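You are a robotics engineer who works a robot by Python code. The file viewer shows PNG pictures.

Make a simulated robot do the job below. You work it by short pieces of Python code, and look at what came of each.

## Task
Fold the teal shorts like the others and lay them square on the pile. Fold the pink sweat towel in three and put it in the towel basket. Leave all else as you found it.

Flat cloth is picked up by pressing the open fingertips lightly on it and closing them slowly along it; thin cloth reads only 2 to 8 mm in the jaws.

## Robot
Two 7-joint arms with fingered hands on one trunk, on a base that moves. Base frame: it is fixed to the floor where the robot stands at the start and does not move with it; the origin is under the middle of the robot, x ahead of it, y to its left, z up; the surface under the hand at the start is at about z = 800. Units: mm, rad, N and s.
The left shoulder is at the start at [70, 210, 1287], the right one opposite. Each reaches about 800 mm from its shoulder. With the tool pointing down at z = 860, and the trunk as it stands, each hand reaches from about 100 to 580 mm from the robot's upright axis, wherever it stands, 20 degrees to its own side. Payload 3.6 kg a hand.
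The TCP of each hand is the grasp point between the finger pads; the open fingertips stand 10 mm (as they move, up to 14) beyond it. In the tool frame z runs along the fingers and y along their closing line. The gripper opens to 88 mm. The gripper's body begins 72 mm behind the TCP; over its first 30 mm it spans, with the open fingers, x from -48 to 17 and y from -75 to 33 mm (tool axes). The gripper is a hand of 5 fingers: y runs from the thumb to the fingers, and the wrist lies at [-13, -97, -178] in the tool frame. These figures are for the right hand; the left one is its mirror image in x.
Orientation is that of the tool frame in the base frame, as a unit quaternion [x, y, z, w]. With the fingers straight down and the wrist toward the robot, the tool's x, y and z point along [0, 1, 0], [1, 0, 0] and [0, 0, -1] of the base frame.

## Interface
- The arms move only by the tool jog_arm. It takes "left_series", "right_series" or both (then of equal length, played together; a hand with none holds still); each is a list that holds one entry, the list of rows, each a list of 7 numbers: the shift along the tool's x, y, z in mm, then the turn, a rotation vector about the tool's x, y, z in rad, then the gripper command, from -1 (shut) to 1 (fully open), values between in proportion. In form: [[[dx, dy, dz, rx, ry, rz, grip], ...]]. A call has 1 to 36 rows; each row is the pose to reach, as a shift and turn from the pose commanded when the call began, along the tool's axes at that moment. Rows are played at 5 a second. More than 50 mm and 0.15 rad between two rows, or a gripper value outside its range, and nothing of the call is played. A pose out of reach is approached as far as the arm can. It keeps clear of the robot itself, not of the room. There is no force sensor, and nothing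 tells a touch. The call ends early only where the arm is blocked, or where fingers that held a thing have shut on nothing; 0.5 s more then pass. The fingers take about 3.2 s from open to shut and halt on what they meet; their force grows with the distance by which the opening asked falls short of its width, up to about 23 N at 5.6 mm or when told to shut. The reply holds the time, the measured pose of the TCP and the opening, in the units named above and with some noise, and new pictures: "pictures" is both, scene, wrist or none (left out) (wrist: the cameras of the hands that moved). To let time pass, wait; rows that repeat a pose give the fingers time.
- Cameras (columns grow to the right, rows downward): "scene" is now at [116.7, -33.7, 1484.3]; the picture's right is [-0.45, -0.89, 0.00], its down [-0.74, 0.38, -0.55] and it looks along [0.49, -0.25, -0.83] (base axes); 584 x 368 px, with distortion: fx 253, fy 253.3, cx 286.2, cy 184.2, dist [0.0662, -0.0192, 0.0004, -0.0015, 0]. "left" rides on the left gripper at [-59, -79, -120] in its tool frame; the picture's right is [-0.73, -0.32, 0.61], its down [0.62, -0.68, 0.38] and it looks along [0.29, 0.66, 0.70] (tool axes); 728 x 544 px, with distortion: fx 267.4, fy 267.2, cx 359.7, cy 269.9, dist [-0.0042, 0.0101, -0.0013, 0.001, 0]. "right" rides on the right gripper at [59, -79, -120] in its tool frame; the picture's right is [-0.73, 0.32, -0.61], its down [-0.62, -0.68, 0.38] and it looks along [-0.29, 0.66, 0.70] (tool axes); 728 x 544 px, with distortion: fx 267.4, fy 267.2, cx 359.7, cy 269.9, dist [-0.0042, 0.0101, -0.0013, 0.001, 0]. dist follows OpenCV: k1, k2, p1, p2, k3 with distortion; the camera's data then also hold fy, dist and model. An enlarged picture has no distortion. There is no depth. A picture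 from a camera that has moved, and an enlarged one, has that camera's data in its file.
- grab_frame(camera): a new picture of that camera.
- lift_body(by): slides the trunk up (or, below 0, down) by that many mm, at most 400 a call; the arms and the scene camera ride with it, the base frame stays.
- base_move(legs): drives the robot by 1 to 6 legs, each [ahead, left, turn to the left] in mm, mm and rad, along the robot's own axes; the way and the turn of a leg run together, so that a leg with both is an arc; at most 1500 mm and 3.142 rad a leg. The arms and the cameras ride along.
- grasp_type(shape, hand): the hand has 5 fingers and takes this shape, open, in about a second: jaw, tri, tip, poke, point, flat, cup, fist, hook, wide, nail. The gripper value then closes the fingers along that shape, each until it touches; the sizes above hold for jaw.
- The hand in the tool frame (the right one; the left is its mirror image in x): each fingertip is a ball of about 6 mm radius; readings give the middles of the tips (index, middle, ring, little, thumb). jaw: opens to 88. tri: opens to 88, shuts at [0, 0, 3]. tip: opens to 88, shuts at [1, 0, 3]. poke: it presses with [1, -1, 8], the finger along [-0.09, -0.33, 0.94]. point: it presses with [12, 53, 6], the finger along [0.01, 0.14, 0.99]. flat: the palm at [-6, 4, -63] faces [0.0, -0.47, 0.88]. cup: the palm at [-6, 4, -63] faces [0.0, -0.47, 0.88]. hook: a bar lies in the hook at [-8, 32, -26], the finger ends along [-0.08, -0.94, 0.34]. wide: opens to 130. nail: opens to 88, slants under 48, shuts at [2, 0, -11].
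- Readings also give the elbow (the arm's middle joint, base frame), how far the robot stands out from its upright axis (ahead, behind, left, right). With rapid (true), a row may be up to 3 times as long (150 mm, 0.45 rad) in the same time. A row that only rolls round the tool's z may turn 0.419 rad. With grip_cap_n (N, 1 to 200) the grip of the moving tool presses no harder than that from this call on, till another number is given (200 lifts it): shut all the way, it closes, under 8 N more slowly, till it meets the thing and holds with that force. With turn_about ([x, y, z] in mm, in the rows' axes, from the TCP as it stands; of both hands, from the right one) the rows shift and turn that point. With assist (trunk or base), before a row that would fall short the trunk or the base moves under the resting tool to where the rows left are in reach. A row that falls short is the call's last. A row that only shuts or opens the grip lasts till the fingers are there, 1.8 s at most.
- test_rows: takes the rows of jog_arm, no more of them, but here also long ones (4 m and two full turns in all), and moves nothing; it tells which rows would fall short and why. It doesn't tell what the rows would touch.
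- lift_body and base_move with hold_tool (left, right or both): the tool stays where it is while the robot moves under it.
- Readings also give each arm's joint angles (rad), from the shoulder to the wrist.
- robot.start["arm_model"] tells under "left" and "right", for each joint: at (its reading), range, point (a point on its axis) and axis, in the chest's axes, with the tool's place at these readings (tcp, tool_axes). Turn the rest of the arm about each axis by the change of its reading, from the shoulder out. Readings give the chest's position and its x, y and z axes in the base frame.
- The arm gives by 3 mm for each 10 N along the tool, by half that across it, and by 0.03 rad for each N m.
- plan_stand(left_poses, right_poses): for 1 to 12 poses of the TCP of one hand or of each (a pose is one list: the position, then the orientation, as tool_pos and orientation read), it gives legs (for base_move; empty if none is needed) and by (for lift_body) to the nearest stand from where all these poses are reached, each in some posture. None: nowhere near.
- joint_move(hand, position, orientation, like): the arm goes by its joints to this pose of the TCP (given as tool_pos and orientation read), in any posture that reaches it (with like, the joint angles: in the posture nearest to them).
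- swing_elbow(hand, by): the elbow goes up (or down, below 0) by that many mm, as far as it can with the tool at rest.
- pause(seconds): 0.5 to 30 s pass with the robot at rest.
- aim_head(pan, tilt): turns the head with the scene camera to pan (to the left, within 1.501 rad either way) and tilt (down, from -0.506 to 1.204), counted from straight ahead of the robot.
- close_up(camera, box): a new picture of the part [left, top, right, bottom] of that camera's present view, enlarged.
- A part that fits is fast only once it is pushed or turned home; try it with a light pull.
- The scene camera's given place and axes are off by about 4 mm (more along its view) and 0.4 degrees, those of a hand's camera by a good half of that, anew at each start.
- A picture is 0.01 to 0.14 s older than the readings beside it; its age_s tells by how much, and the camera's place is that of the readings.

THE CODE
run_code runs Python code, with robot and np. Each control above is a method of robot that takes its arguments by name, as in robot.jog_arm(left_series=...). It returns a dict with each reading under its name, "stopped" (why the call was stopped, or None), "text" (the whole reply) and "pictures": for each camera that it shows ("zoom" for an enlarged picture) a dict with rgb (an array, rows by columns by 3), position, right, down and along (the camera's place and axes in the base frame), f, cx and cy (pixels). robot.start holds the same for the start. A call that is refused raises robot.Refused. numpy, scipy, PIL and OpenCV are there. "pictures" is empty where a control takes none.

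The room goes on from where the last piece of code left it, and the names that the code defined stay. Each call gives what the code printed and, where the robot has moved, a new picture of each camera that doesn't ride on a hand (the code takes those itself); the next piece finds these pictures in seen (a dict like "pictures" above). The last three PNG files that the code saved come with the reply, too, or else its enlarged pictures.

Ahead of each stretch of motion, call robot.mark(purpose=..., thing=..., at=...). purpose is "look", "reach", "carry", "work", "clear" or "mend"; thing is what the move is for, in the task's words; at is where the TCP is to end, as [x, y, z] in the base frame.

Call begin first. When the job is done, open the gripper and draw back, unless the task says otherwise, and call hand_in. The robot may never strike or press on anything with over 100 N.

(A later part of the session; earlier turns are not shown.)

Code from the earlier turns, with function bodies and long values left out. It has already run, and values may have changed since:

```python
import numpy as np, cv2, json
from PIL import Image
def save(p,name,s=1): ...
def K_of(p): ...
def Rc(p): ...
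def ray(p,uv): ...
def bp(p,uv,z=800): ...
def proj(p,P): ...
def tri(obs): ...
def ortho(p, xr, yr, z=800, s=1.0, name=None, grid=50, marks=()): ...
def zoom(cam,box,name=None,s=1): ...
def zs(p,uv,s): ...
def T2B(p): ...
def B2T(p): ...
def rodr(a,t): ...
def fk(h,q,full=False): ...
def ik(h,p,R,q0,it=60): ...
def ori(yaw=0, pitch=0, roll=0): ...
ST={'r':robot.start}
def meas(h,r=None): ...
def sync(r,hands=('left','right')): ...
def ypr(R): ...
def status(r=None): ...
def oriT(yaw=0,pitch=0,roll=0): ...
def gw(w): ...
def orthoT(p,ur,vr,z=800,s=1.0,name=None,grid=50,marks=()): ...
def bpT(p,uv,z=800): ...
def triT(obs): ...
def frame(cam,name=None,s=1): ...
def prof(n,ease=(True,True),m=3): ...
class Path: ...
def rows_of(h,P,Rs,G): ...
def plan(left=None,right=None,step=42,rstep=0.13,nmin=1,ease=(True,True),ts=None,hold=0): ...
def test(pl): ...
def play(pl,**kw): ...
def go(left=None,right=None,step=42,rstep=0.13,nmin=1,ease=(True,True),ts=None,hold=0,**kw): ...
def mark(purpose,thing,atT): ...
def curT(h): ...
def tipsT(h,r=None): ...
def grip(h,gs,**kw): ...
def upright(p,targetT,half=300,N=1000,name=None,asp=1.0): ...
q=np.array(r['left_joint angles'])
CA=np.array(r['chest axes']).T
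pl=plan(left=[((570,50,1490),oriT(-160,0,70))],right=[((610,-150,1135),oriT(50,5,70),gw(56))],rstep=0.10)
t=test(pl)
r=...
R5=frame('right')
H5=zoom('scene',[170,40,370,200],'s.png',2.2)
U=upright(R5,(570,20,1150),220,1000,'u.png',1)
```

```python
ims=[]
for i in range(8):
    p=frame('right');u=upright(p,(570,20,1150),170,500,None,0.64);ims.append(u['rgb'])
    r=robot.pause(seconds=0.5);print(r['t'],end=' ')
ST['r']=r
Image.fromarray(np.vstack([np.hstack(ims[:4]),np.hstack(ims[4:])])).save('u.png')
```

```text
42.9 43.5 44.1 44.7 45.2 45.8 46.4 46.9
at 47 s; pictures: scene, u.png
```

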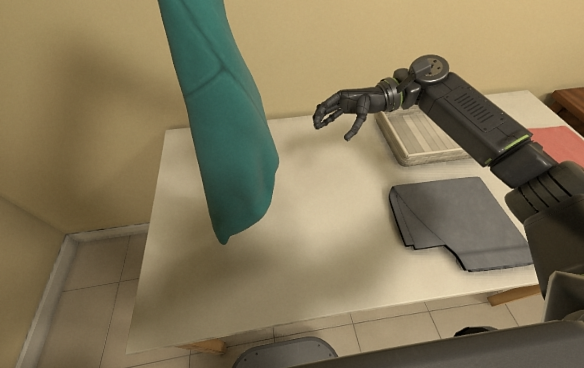

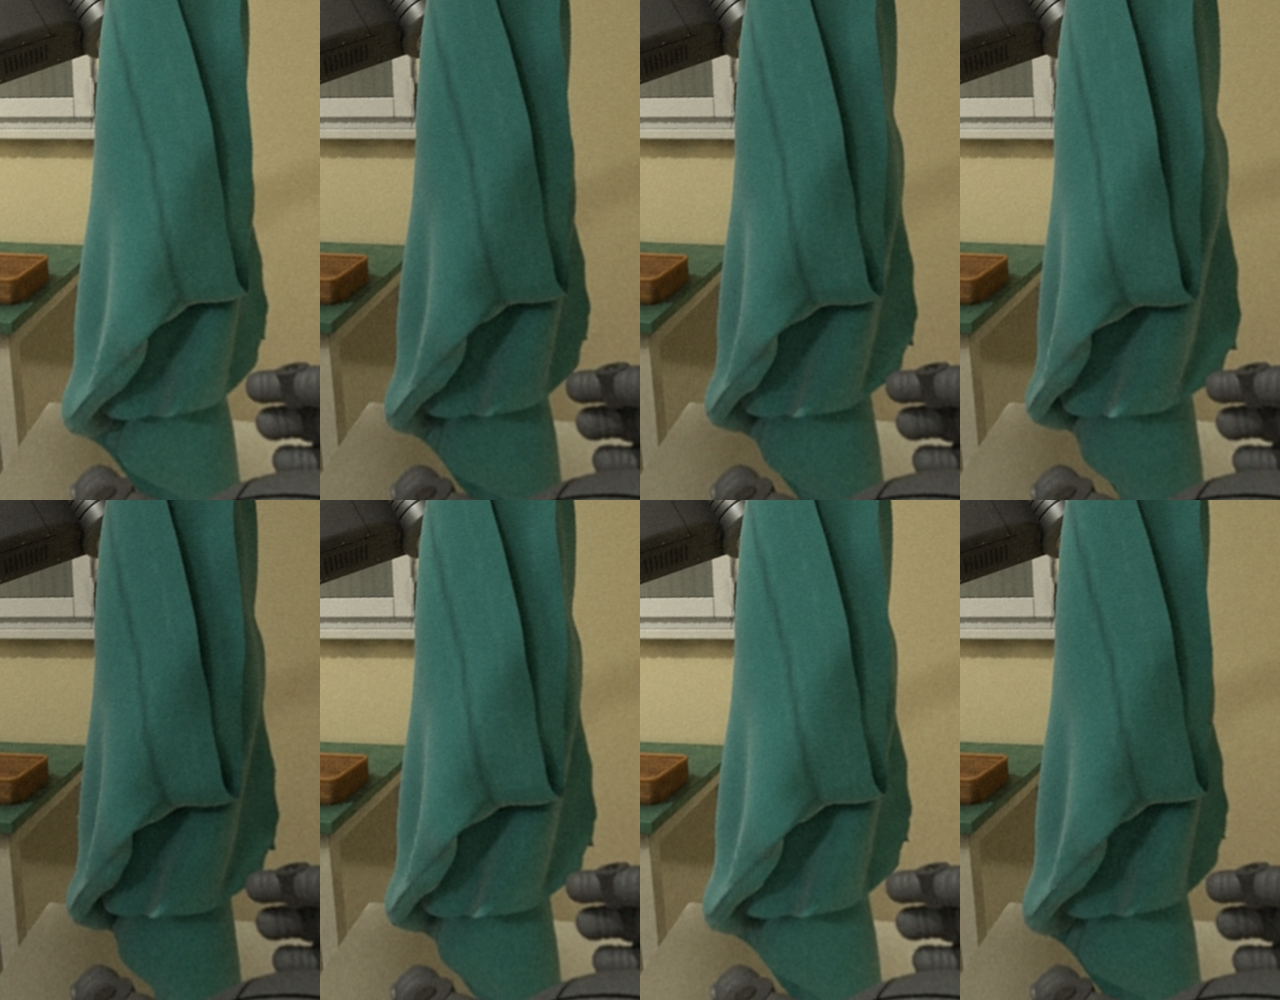

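```python
o=B2T(U['position']);print(o)
im=np.array(Image.fromarray(H5['rgb']).resize((1168,744),Image.LANCZOS))
for nm,uv,col in [('corner',(620,570),(255,0,0)),('bandend',(525,578),(255,255,0)),('band2',(490,440),(0,0,255)),('band3',(455,280),(255,255,255)),('edge',(575,300),(255,0,255))]:
    d=B2T(ray(U,uv)[0])
    for t in range(240,361,20):
        P=o+d*t;q=(proj(H5,T2B(P))[0]+0.5)*2;print(nm,t,P.round(0))
        cv2.circle(im,(int(q[0]),int(q[1])),3,col,-1);cv2.putText(im,str(t),(int(q[0])-10,int(q[1])-8),0,0.35,col,1)
Image.fromarray(im).save('s.png')
```

```text
[ 617.70567434 -273.79472216 1230.        ]
corner 240 [ 622.  -49. 1146.]
corner 260 [ 622.  -30. 1139.]
corner 280 [ 623.  -11. 1132.]
corner 300 [ 623.    7. 1125.]
corner 320 [ 624.   26. 1118.]
corner 340 [ 624.   45. 1111.]
corner 360 [ 624.   63. 1104.]
bandend 240 [ 590.  -52. 1142.]
bandend 260 [ 588.  -34. 1135.]
bandend 280 [ 586.  -15. 1128.]
bandend 300 [ 583.    3. 1121.]
bandend 320 [ 581.   22. 1113.]
bandend 340 [ 579.   40. 1106.]
bandend 360 [ 577.   59. 1099.]
band2 240 [ 576.  -41. 1188.]
band2 260 [ 573.  -22. 1184.]
band2 280 [ 570.   -2. 1181.]
band2 300 [ 566.   17. 1177.]
band2 320 [ 563.   36. 1174.]
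band2 340 [ 559.   56. 1170.]
band2 360 [ 556.   75. 1167.]
band3 240 [ 565.  -40. 1240.]
band3 260 [ 560.  -20. 1241.]
band3 280 [ 556.   -1. 1242.]
band3 300 [ 552.   19. 1242.]
band3 320 [ 547.   38. 1243.]
band3 340 [ 543.   58. 1244.]
band3 360 [ 538.   77. 1245.]
edge 240 [ 604.  -34. 1234.]
edge 260 [ 603.  -14. 1234.]
edge 280 [ 601.    6. 1234.]
edge 300 [ 600.   26. 1235.]
edge 320 [ 599.   46. 1235.]
edge 340 [ 598.   66. 1235.]
edge 360 [ 597.   86. 1236.]
at 47 s; pictures: s.png
```

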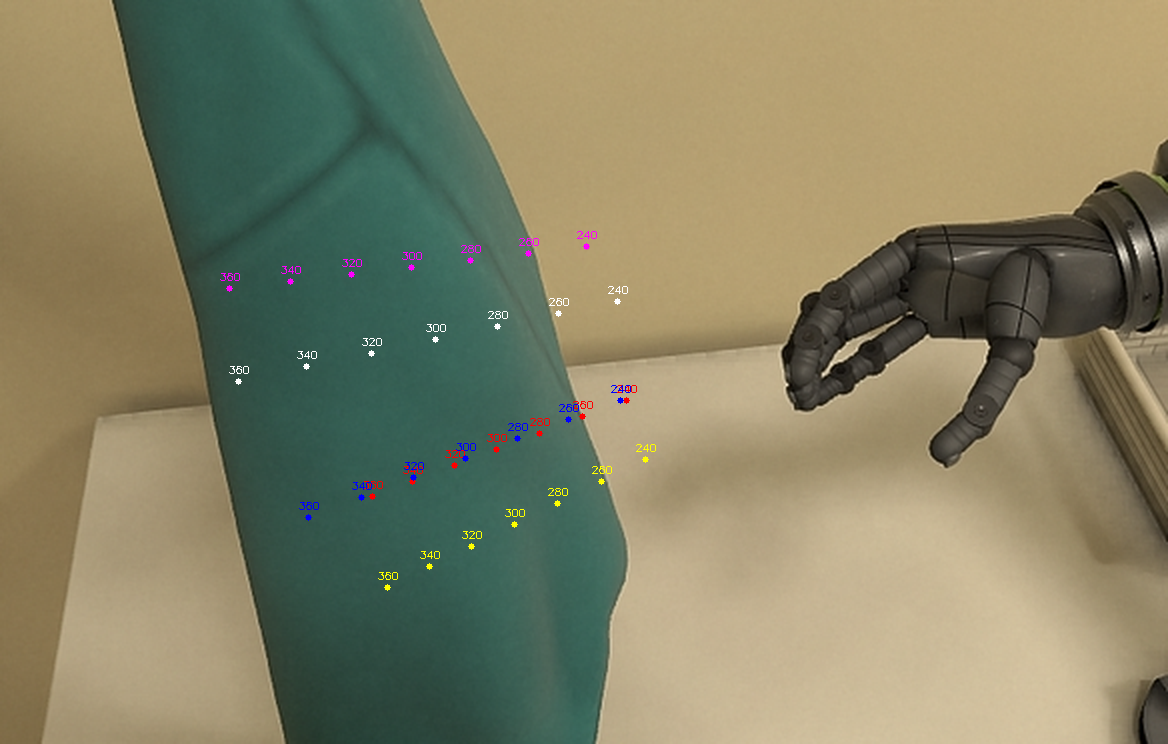

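```python
for end,o in [((430,-10,1490),oriT(-185,0,70)),((420,-20,1480),oriT(-195,0,70)),((410,-30,1470),oriT(-205,0,70)),((420,-20,1470),oriT(-150,40,10)),((440,-20,1450),oriT(-190,10,50))]:
    pl=plan(left=[(end,o)]);print(end,ypr(o).round());test(pl)
for end,o in [((480,-110,1100),oriT(85,0,55)),((450,-90,1100),oriT(95,0,55)),((450,-90,1100),oriT(100,0,70))]:
    pl=plan(right=[(end,o)]);print(end,ypr(o).round());test(pl)
```

```text
(430, -10, 1490) [175.  -0.  70.]
6 rows: every row is in reach
left fingertips at the last pose, as now bent (base frame): [[408.0, -106.0, 1482.0], [421.0, -109.0, 1495.0], [417.0, -114.0, 1510.0], [418.0, -108.0, 1526.0], [422.0, -103.0, 1479.0]]
(420, -20, 1480) [165.  -0.  70.]
8 rows: left hand would fall short: row 8 (row 8: joint 6 at its end (1 is at the shoulder); short by 7.0 mm and 0.035 rad; the last pose is in reach with the trunk moved by 50.0 mm; with assist the robot looks for a place from which the rows are in reach)
left fingertips at the last pose, as now bent (base frame): [[397.0, -112.0, 1472.0], [409.0, -117.0, 1485.0], [404.0, -122.0, 1500.0], [406.0, -116.0, 1516.0], [410.0, -112.0, 1469.0]]
(410, -30, 1470) [155.  -0.  70.]
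10 rows: left hand would fall short: row 5, 6, 7, 8, 9, 10 (row 5: joint 6 at its end (1 is at the shoulder); short by 15.0 mm and 0.07 rad; no clear posture reaches the last pose from here; it does with the base 100.0 mm ahead and 0.0 to the left; it does with the tool turned by [-0.052, -0.07, 0.244] rad about the base axes; with assist the robot looks for a place from which the rows are in reach)
left fingertips at the last pose, as now bent (base frame): [[386.0, -118.0, 1462.0], [397.0, -125.0, 1475.0], [391.0, -129.0, 1490.0], [394.0, -124.0, 1506.0], [399.0, -120.0, 1459.0]]
(420, -20, 1470) [-150.   40.   10.]
13 rows: left hand would fall short: row 5, 6, 7, 8, 9, 10, 11, 12, 13 (row 5: joint 6 at its end (1 is at the shoulder); short by 7.0 mm and 0.052 rad; the last pose is in reach with the trunk moved by 100.0 mm; with assist the robot looks for a place from which the rows are in reach)
left fingertips at the last pose, as now bent (base frame): [[395.0, -112.0, 1470.0], [412.0, -120.0, 1468.0], [415.0, -135.0, 1471.0], [425.0, -144.0, 1483.0], [405.0, -104.0, 1466.0]]
(440, -20, 1450) [170.  10.  50.]
10 rows: left hand would fall short: row 4, 5, 6, 7, 8, 9, 10 (row 4: joint 6 at its end (1 is at the shoulder); short by 17.0 mm and 0.087 rad; no clear posture reaches the last pose from here; it does with the base 141.0 mm ahead and 141.0 to the left; it does with the tool turned by [-0.122, -0.314, 0.401] rad about the base axes; with assist the robot looks for a place from which the rows are in reach)
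left fingertips at the last pose, as now bent (base frame): [[417.0, -113.0, 1443.0], [428.0, -123.0, 1454.0], [422.0, -132.0, 1466.0], [423.0, -133.0, 1483.0], [431.0, -112.0, 1441.0]]
(480, -110, 1100) [85. -0. 55.]
9 rows: every row is in reach
right fingertips at the last pose, as now bent (base frame): [[450.0, -175.0, 1103.0], [458.0, -176.0, 1092.0], [468.0, -179.0, 1082.0], [483.0, -183.0, 1077.0], [433.0, -241.0, 1100.0]]
(450, -90, 1100) [95. -0. 55.]
11 rows: every row is in reach
right fingertips at the last pose, as now bent (base frame): [[419.0, -148.0, 1103.0], [427.0, -148.0, 1091.0], [438.0, -150.0, 1082.0], [453.0, -151.0, 1077.0], [414.0, -217.0, 1099.0]]
(450, -90, 1100) [100.  -0.  70.]
11 rows: right hand would fall short: row 5, 6, 7, 8, 9, 10, 11 (row 5: joint 5, 6 at its end (1 is at the shoulder); short by 6.0 mm and 0.035 rad; no clear posture reaches the last pose from here; it does with the base 100.0 mm ahead and 0.0 to the left; it does with the tool turned by [0.087, 0.0, -0.244] rad about the base axes; with assist the robot looks for a place from which the rows are in reach)
right fingertips at the last pose, as now bent (base frame): [[417.0, -148.0, 1104.0], [422.0, -148.0, 1091.0], [429.0, -148.0, 1079.0], [443.0, -148.0, 1070.0], [417.0, -218.0, 1100.0]]
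at 48 s; pictures: scene
```

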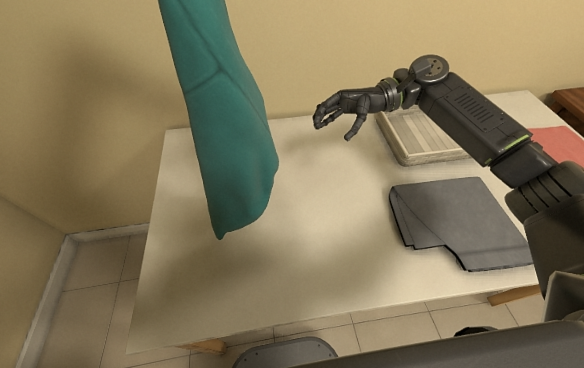

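```python
pl=plan(left=[((460,5,1488),oriT(-180,0,70)),((420,-15,1472),oriT(-186,0,70))],right=[((590,-150,1140),oriT(65,2,60)),((560,-145,1135),oriT(76,0,55),gw(56))],step=18,rstep=0.06);t=test(pl)
if 'every row' in t['text']:
    mark('reach','teal shorts',(560,-145,1135))
    r=play(pl);status(r)
    r=robot.pause(seconds=2);ST['r']=r
    R6=frame('right','r.png',1.5);S6=frame('scene')
    U=upright(R6,(440,-60,1120),200,1000,'u.png',1)
```

```text
14 rows: right hand would fall short: row 10, 11, 12, 13, 14 (row 10: joint 5, 6 at its end (1 is at the shoulder); short by 6.0 mm and 0.07 rad; the last pose is in reach with the trunk moved by 50.0 mm; with assist the robot looks for a place from which the rows are in reach)
left fingertips at the last pose, as now bent (base frame): [[398.0, -109.0, 1464.0], [410.0, -112.0, 1477.0], [407.0, -117.0, 1492.0], [407.0, -111.0, 1508.0], [411.0, -106.0, 1461.0]]
right fingertips at the last pose, as now bent (base frame): [[526.0, -227.0, 1138.0], [534.0, -230.0, 1127.0], [543.0, -234.0, 1117.0], [557.0, -241.0, 1112.0], [499.0, -291.0, 1135.0]]
at 48 s; pictures: scene
```

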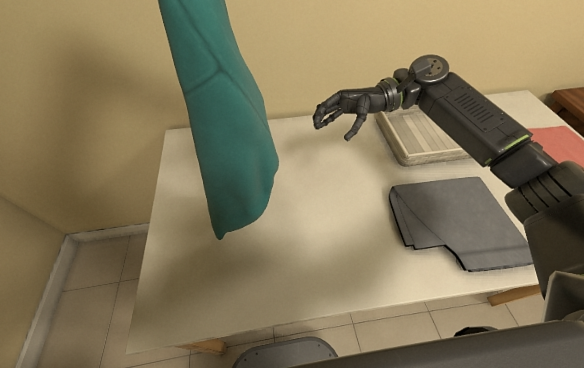

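```python
pl=plan(left=[((460,5,1488),oriT(-180,0,70)),((420,-15,1472),oriT(-186,0,70))],right=[((575,-150,1130),oriT(60,2,64)),((535,-140,1115),oriT(70,0,60),gw(56))],step=18,rstep=0.06);t=test(pl)
if 'every row' in t['text']:
    mark('reach','teal shorts',(535,-140,1115))
    r=play(pl);status(r)
    r=robot.pause(seconds=2);ST['r']=r
    R6=frame('right','r.png',1.5);S6=frame('scene')
    U=upright(R6,(440,-60,1120),200,1000,'u.png',1)
```

```text
13 rows: every row is in reach
left fingertips at the last pose, as now bent (base frame): [[398.0, -109.0, 1464.0], [410.0, -112.0, 1477.0], [407.0, -117.0, 1492.0], [407.0, -111.0, 1508.0], [411.0, -106.0, 1461.0]]
right fingertips at the last pose, as now bent (base frame): [[506.0, -218.0, 1119.0], [513.0, -221.0, 1106.0], [521.0, -226.0, 1096.0], [534.0, -234.0, 1090.0], [472.0, -278.0, 1115.0]]
t 51.1 stopped None base T [120.   4.] hd -0.3 chest z 1286.1
  left T [ 422.6  -20.2 1470.8] cmd [ 420.  -15. 1472.] ypr [175.8  -0.   70.4] w 0.0 elbow [ 440.  367. 1386.] q [ 1.91  0.6  -1.15  1.73 -0.12  1.25  0.91]
  right T [ 534.  -139.3 1115.7] cmd [ 535. -140. 1115.] ypr [69.5 -0.1 60.2] w 56.2 elbow [ 395. -427. 1244.] q [ 1.37  0.91 -1.56  1.51  2.63 -1.4  -0.43]
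at 54 s; pictures: scene, r.png, u.png
```

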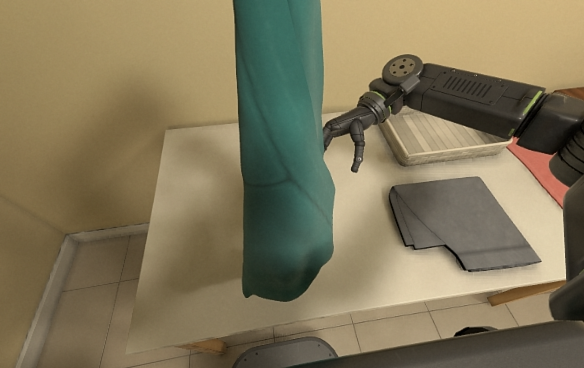

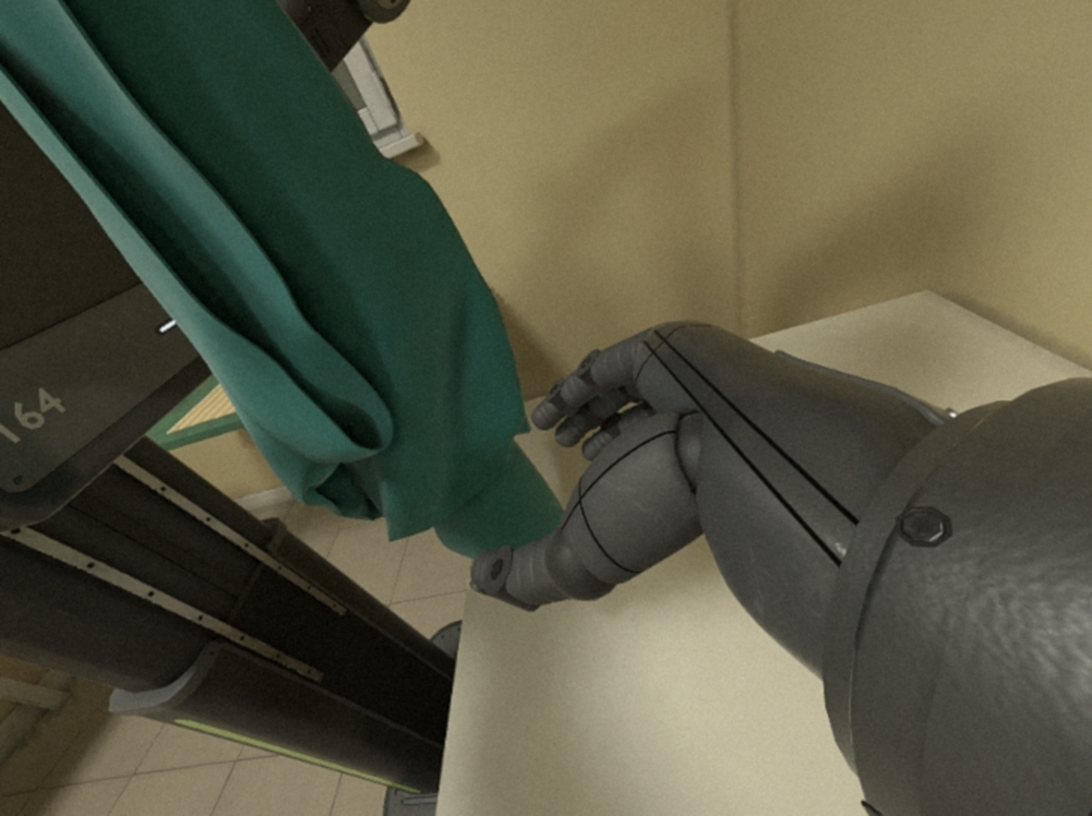

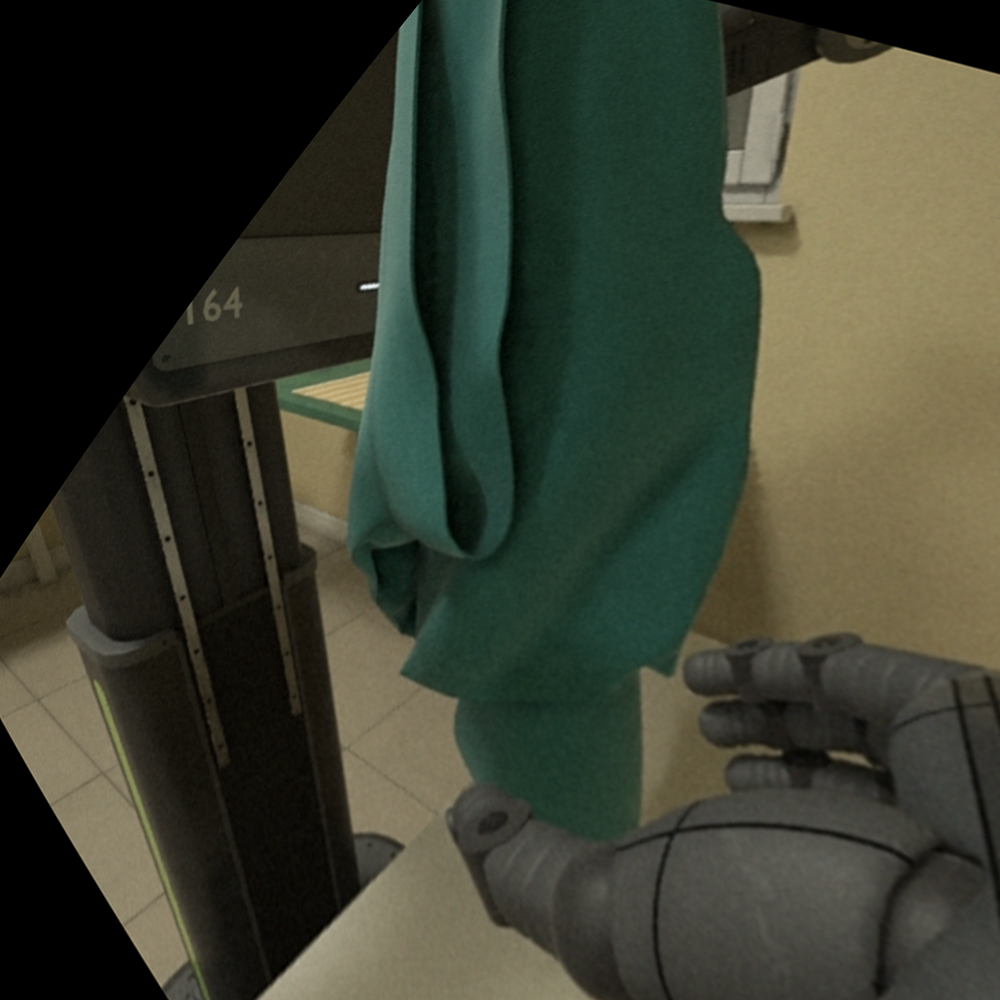

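```python
ims=[]
for i in range(4):
    p=frame('right');u=upright(p,(440,-60,1120),120,500,None,0.64);ims.append(u['rgb'])
    r=robot.pause(seconds=0.7);print(r['t'],end=' ')
ST['r']=r
Image.fromarray(np.hstack(ims)).save('u.png')
R6=frame('right');U6=upright(R6,(440,-60,1120),200,1000,'u2.png',1)
H6=zoom('scene',[220,100,400,280])
o=B2T(U6['position']);print(o)
im=np.array(Image.fromarray(H6['rgb']).resize((1168,744),Image.LANCZOS))
for nm,uv,col in [('corner',(472,555),(255,0,0)),('bandend',(400,522),(255,255,0)),('edge',(415,290),(255,0,255))]:
    d=B2T(ray(U6,uv)[0])
    for t in range(180,301,20):
        P=o+d*t;q=(proj(H6,T2B(P))[0]+0.5)*2;print(nm,t,P.round(0))
        cv2.circle(im,(int(q[0]),int(q[1])),3,col,-1);cv2.putText(im,str(t),(int(q[0])-10,int(q[1])-8),0,0.35,col,1)
Image.fromarray(im).save('s.png')
```

```text
57.1 58.0 58.7 59.5 [ 577.18733366 -240.05181078 1226.9       ]
corner 180 [ 477. -121. 1136.]
corner 200 [ 466. -108. 1126.]
corner 220 [ 454.  -95. 1116.]
corner 240 [ 443.  -82. 1106.]
corner 260 [ 432.  -69. 1096.]
corner 280 [ 421.  -56. 1086.]
corner 300 [ 410.  -42. 1076.]
bandend 180 [ 459. -132. 1145.]
bandend 200 [ 446. -120. 1136.]
bandend 220 [ 433. -108. 1127.]
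bandend 240 [ 419.  -95. 1118.]
bandend 260 [ 406.  -83. 1109.]
bandend 280 [ 393.  -71. 1100.]
bandend 300 [ 380.  -59. 1091.]
edge 180 [ 451. -113. 1206.]
edge 200 [ 437.  -99. 1204.]
edge 220 [ 424.  -85. 1201.]
edge 240 [ 410.  -71. 1199.]
edge 260 [ 396.  -56. 1197.]
edge 280 [ 382.  -42. 1194.]
edge 300 [ 368.  -28. 1192.]
at 61 s; pictures: scene, u.png, u2.png, s.png
```

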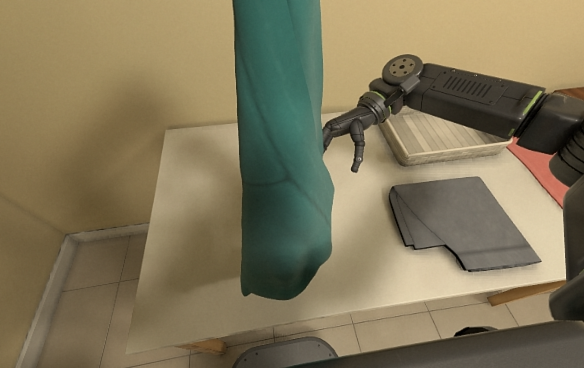

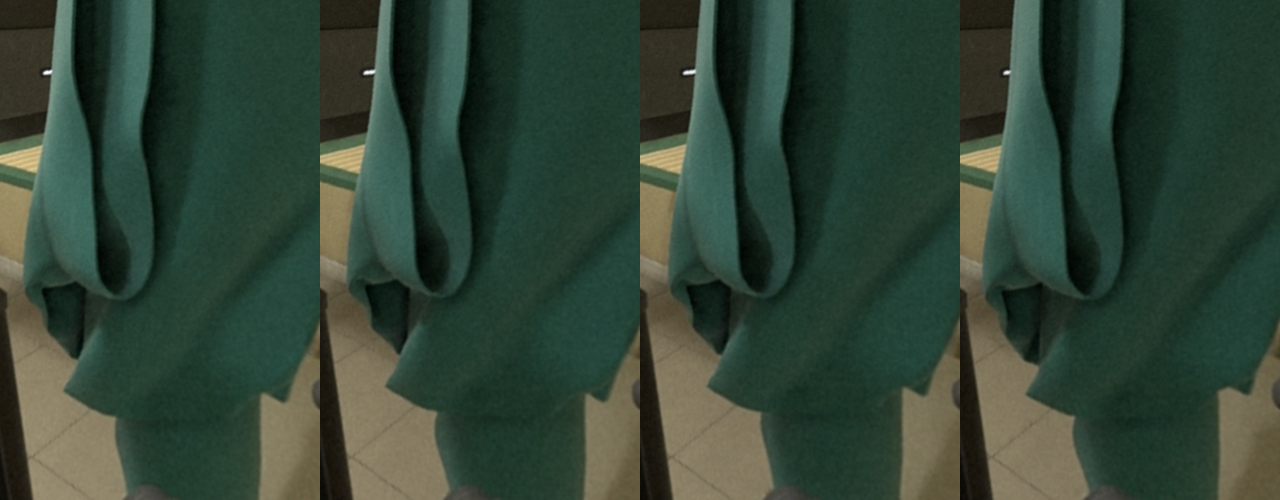

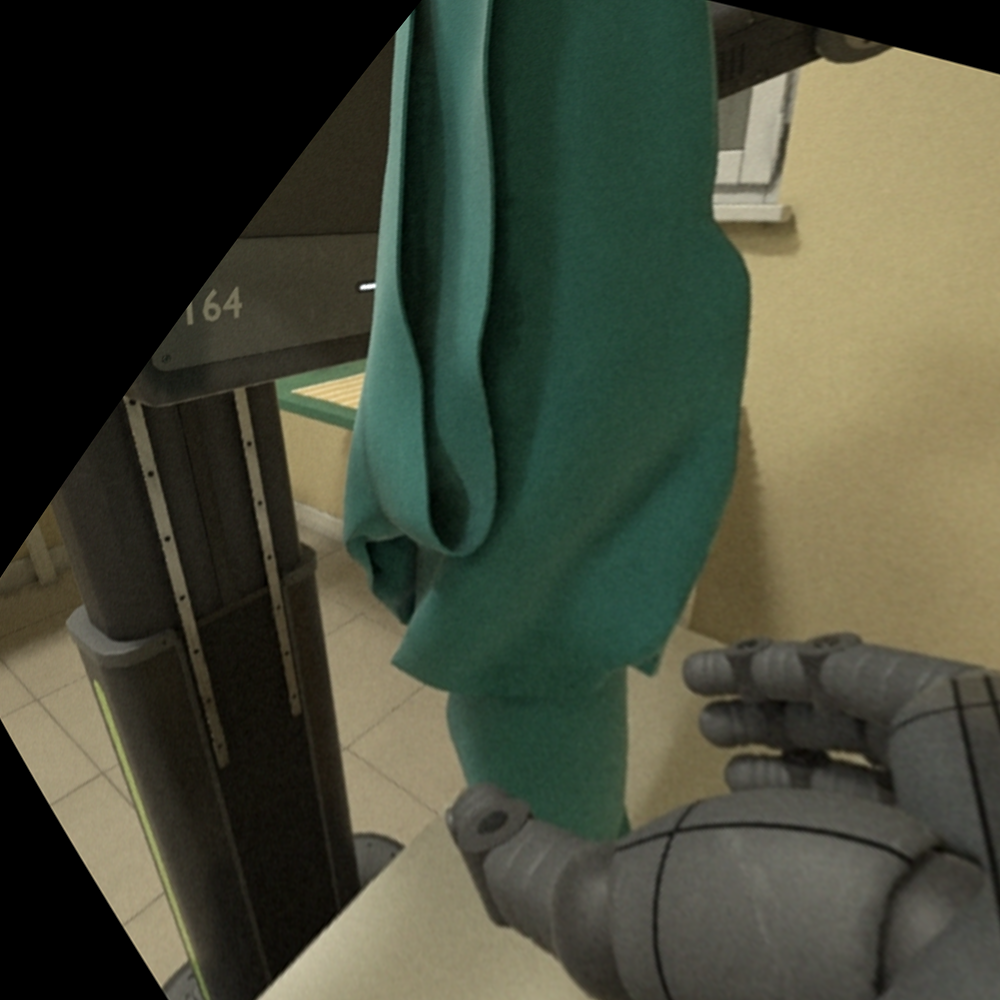

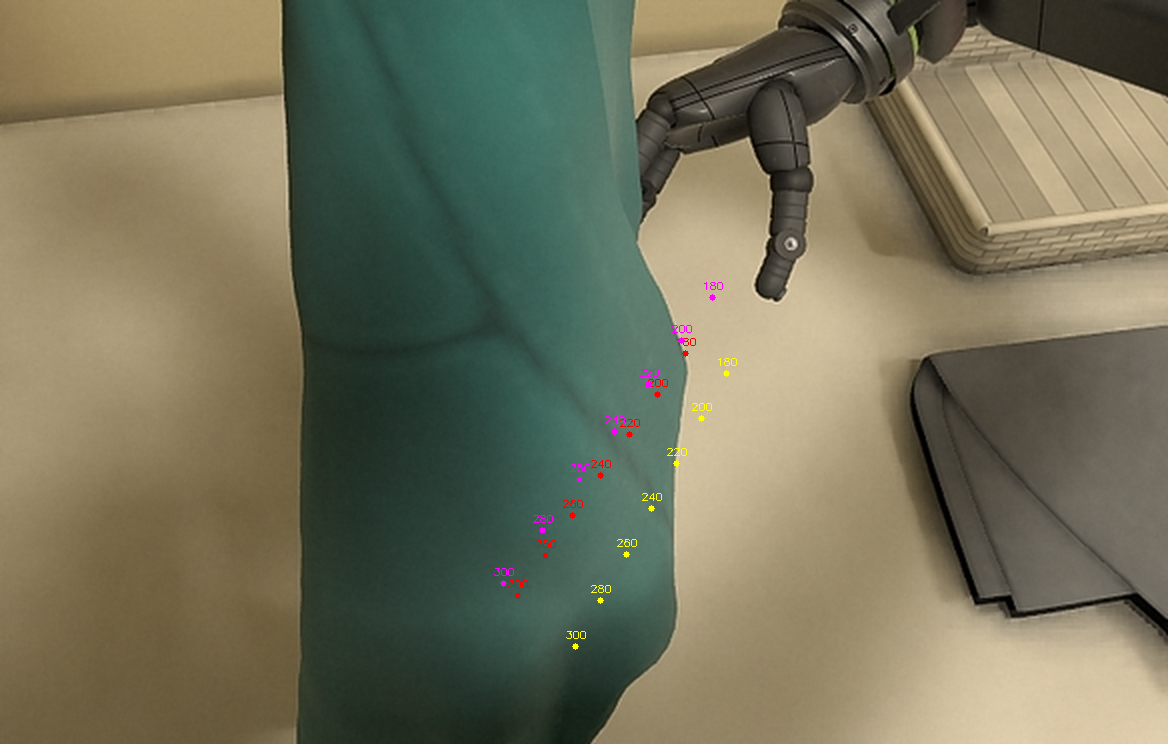

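```python
mark('reach','teal shorts',(432,-94,1133))
pl=plan(right=[((482,-104,1140),oriT(76,0,60),gw(56))],step=22);t=test(pl)
if 'every row' in t['text']:
    r=play(pl);status(r);print(tipsT('right'))
    R7=frame('right','r.png',1.5);S7=frame('scene')
    U7=upright(R7,(450,-95,1120),110,900,'u.png',1)
```

```text
6 rows: every row is in reach
right fingertips at the last pose, as now bent (base frame): [[459.0, -170.0, 1144.0], [465.0, -173.0, 1131.0], [474.0, -177.0, 1121.0], [488.0, -183.0, 1115.0], [431.0, -234.0, 1140.0]]
t 62.5 stopped None base T [120.   4.] hd -0.3 chest z 1286.1
  left T [ 422.7  -19.8 1470.7] cmd [ 420.  -15. 1472.] ypr [176.1   0.3  70.4] w 0.0 elbow [ 440.  367. 1386.] q [ 1.91  0.6  -1.15  1.73 -0.12  1.25  0.91]
  right T [ 481.1 -102.9 1140.9] cmd [ 482. -104. 1140.] ypr [75.9  0.  60.2] w 56.2 elbow [ 394. -430. 1254.] q [ 1.42  0.92 -1.57  1.75  2.63 -1.32 -0.34]
[[ 484.6  -68.8 1143.6]
 [ 492.2  -69.7 1131.8]
 [ 500.4  -71.6 1121.2]
 [ 515.3  -74.6 1114.2]
 [ 470.6 -135.9 1139.7]]
at 63 s; pictures: scene, r.png, u.png
```

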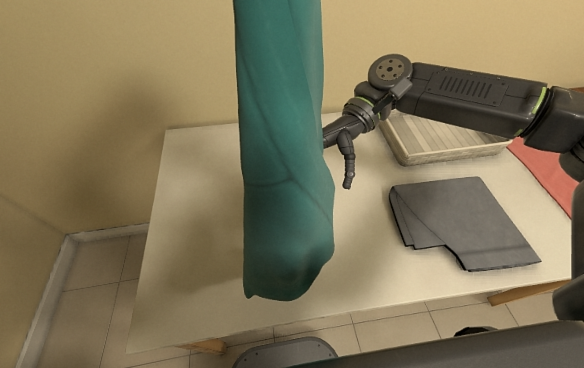

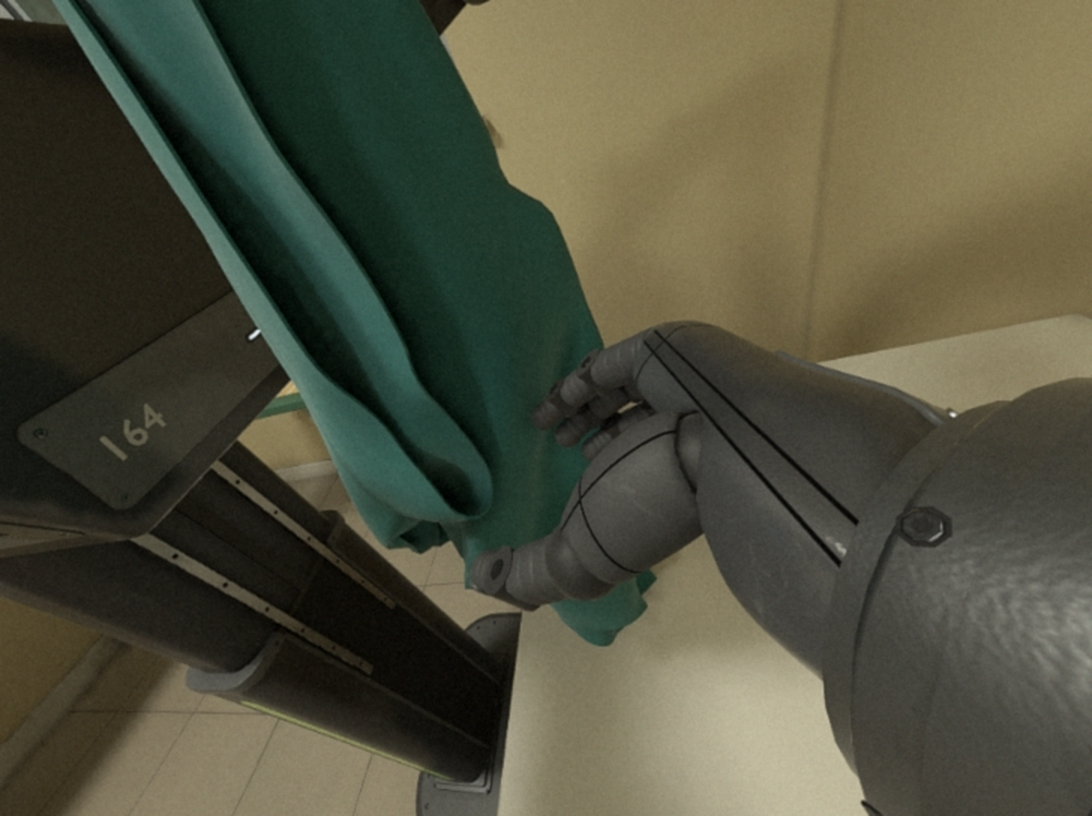

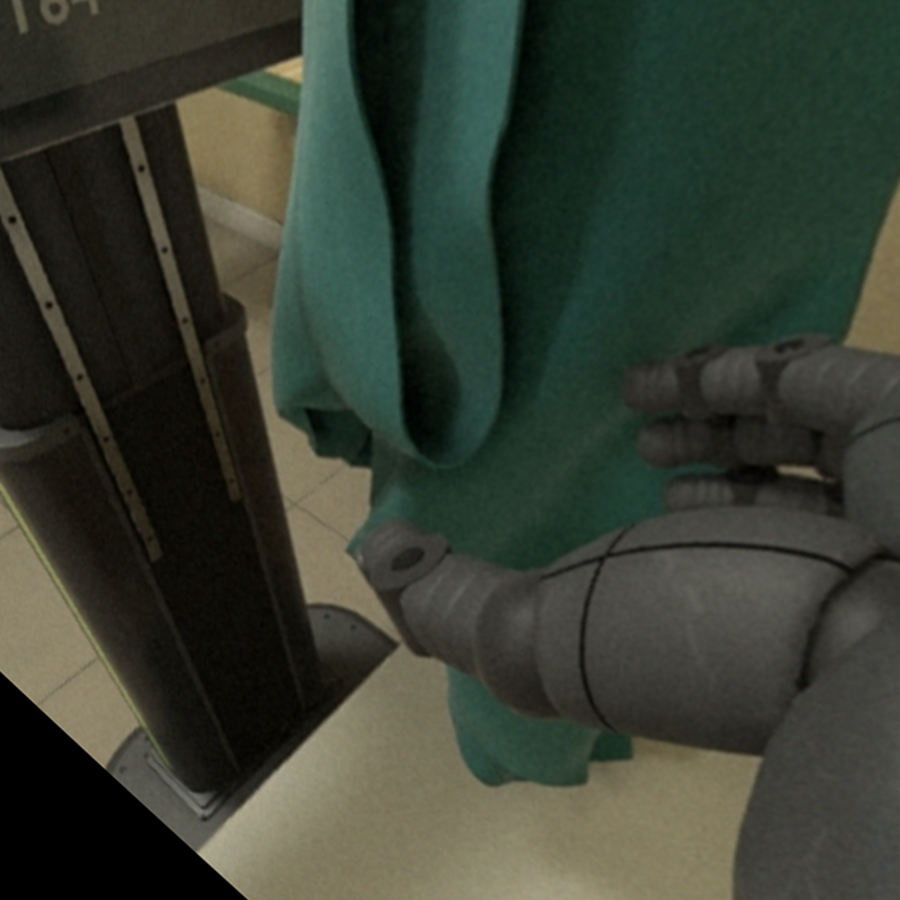

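```python
print('corner',triT([(U7,(440,467)),(U6,(455,556))]),triT([(U7,(440,467)),(U,(472,557))]))
print('inner edge kink',triT([(U7,(490,195)),(U6,(481,365))]),triT([(U7,(490,195)),(U,(499,365))]))
print('outer edge kink',triT([(U7,(385,190)),(U6,(421,385))]),triT([(U7,(385,190)),(U,(438,385))]))
print('leg corner',triT([(U7,(347,550)),(U6,(392,663))]),triT([(U7,(347,550)),(U,(401,672))]))
U7b=upright(R7,(450,-60,1120),200,1000,'u.png',1)
```

```text
corner (array([ 448.1,  -96.8, 1114.2]), [0.1, 0.1]) (array([ 449.6,  -93.9, 1112.9]), [2.9, 2.9])
inner edge kink (array([ 446.7,  -78.6, 1178.7]), [0.3, 0.3]) (array([ 447.8,  -75.1, 1177.9]), [2.6, 2.6])
outer edge kink (array([ 406. ,  -66.9, 1162.8]), [0.2, 0.2]) (array([ 410.6,  -67. , 1163.9]), [3.5, 3.5])
leg corner (array([ 404.1,  -93.8, 1042. ]), [0.8, 0.8]) (array([ 396.9,  -85.3, 1027.5]), [2.9, 2.9])
at 63 s; pictures: u.png
```

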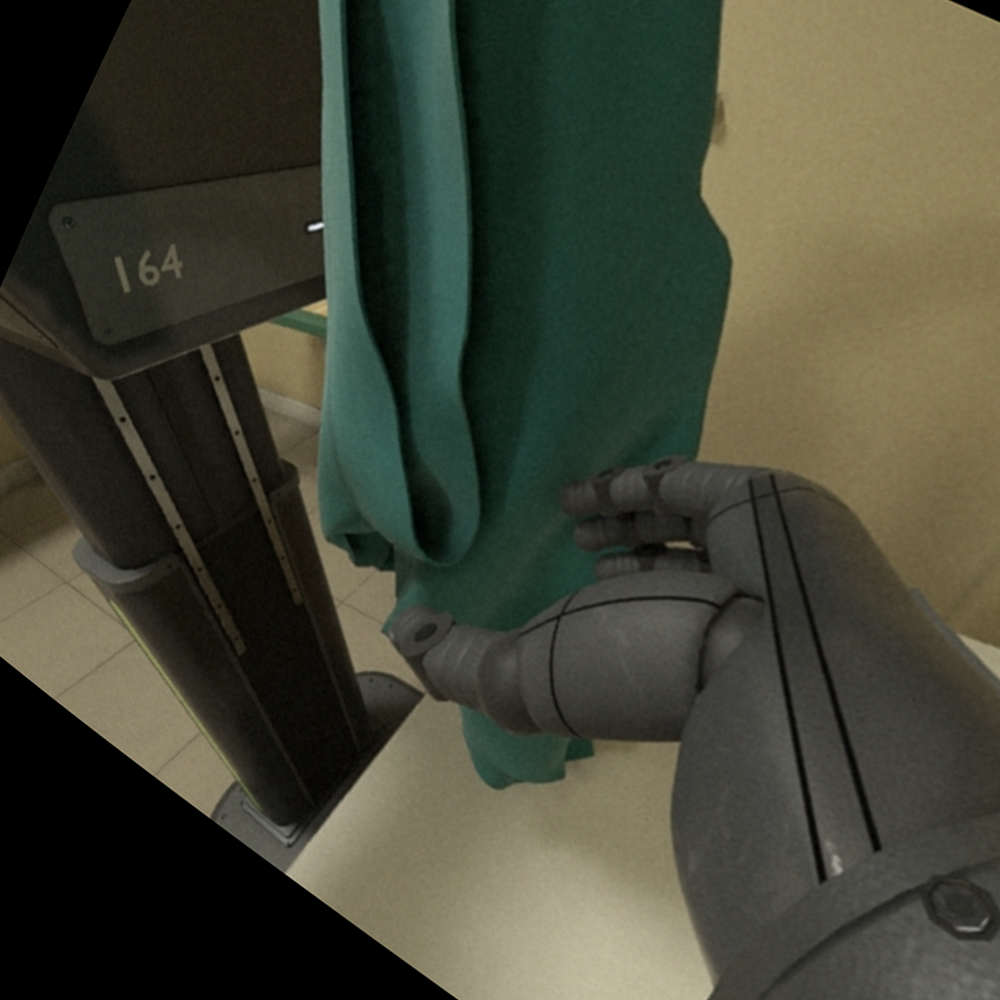

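```python
r=go(right=[((452,-99,1135),oriT(79,0,60),gw(54)),((427,-94,1129),oriT(80,0,60),gw(52))],step=16)
print(tipsT('right'))
R8=frame('right');U8=upright(R8,(430,-94,1125),110,900,'u.png',1)
zoom('scene',[270,140,400,270],'s.png',2)
```

```text
t 64.6 stopped None base T [120.   4.] hd -0.3 chest z 1286.8
  left T [ 422.4  -20.  1470.8] cmd [ 420.  -15. 1472.] ypr [175.8  -0.   70.4] w 0.0 elbow [ 440.  367. 1386.] q [ 1.91  0.6  -1.15  1.73 -0.12  1.25  0.91]
  right T [ 426.8  -93.2 1129.8] cmd [ 427.  -94. 1129.] ypr [79.7  0.1 60.3] w 52.1 elbow [ 381. -441. 1251.] q [ 1.39  0.97 -1.6   1.95  2.59 -1.24 -0.33]
[[ 427.5  -60.8 1133.1]
 [ 434.   -61.9 1120.2]
 [ 444.5  -63.9 1109.7]
 [ 457.6  -67.1 1103.5]
 [ 419.1 -125.3 1128.2]]
at 65 s; pictures: scene, u.png, s.png
```

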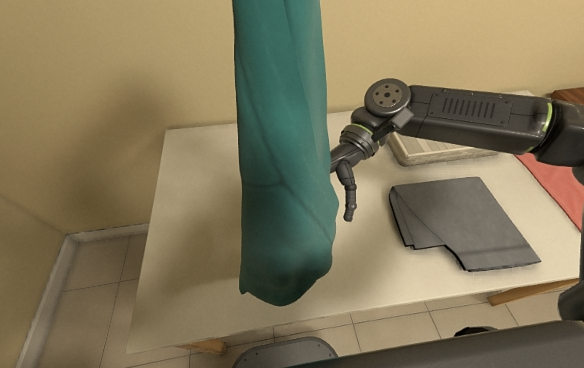

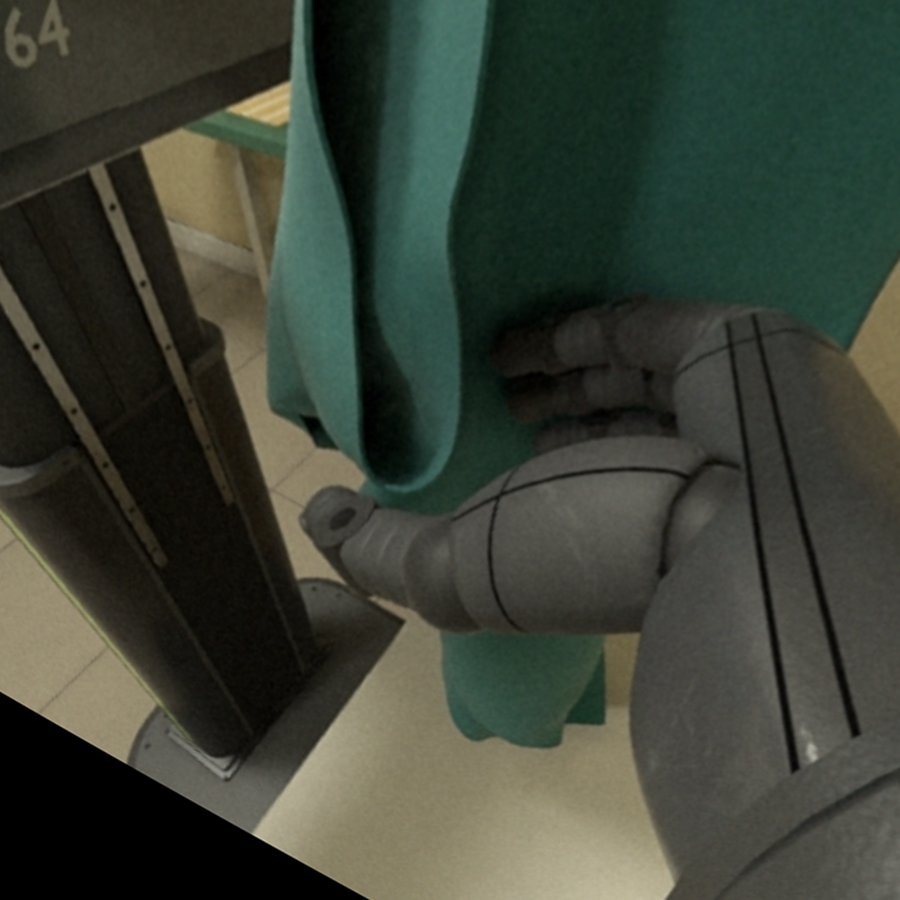

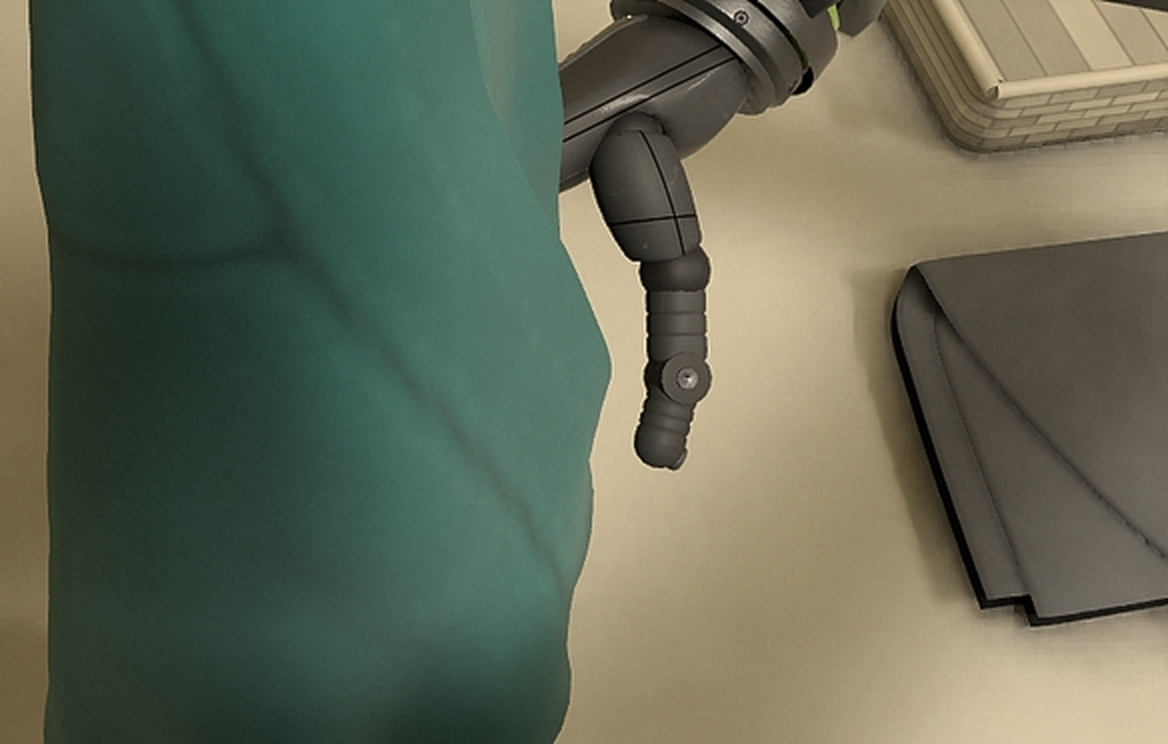

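```python
R8=frame('right');U8=upright(R8,(430,-94,1125),110,900,None,1)
im=U8['rgb'].copy()
for P in [curT('right'),(448,-96,1114),(410,-92,1117)]:
    q=proj(U8,T2B(P))[0];cv2.circle(im,(int(q[0]),int(q[1])),5,(255,0,0),1)
Image.fromarray(im).save('u.png')
print(bpT(U8,(398,490),1114),B2T(U8['position']))
```

```text
[ 420.75294728 -104.04041123 1114.        ] [ 486.89212902 -185.0243084  1240.9       ]
at 66 s; pictures: u.png
```

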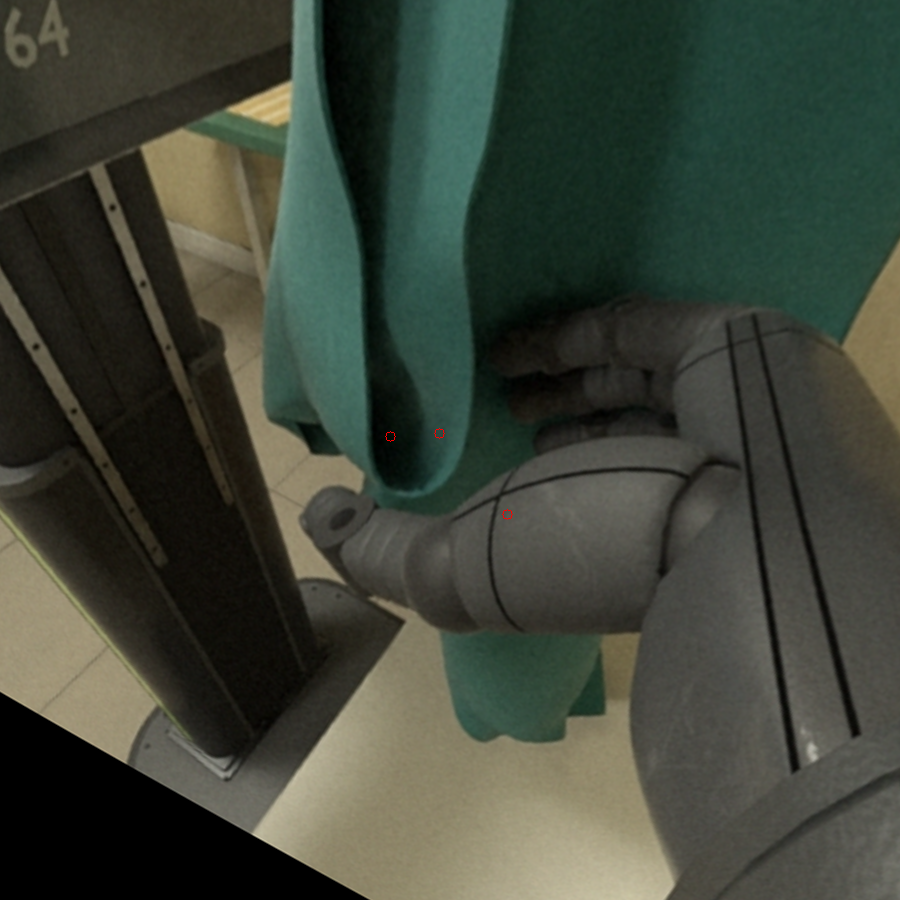

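```python
r=go(right=[((416,-99,1130),oriT(78,0,60),gw(44)),((404,-102,1131),oriT(76,0,60),gw(28))],step=9,nmin=5)
print(tipsT('right'))
R8=frame('right');U8=upright(R8,curT('right'),90,900,'u.png',1)
zoom('scene',[270,140,400,270],'s.png',2)
```

```text
t 68.0 stopped None base T [120.   4.] hd -0.3 chest z 1286.8
  left T [ 422.   -19.8 1470. ] cmd [ 420.  -15. 1472.] ypr [176.1   0.3  70.4] w 0.0 elbow [ 440.  368. 1386.] q [ 1.9   0.6  -1.15  1.74 -0.12  1.25  0.91]
  right T [ 402.9 -100.9 1131.9] cmd [ 404. -102. 1131.] ypr [75.9  0.1 60. ] w 27.0 elbow [ 352. -462. 1254.] q [ 1.38  1.09 -1.6   2.08  2.57 -1.15 -0.3 ]
[[ 402.8  -81.9 1134.9]
 [ 409.5  -81.8 1123.6]
 [ 418.6  -86.2 1111.1]
 [ 433.8  -87.5 1105.1]
 [ 397.7 -117.3 1131.9]]
at 69 s; pictures: scene, u.png, s.png
```

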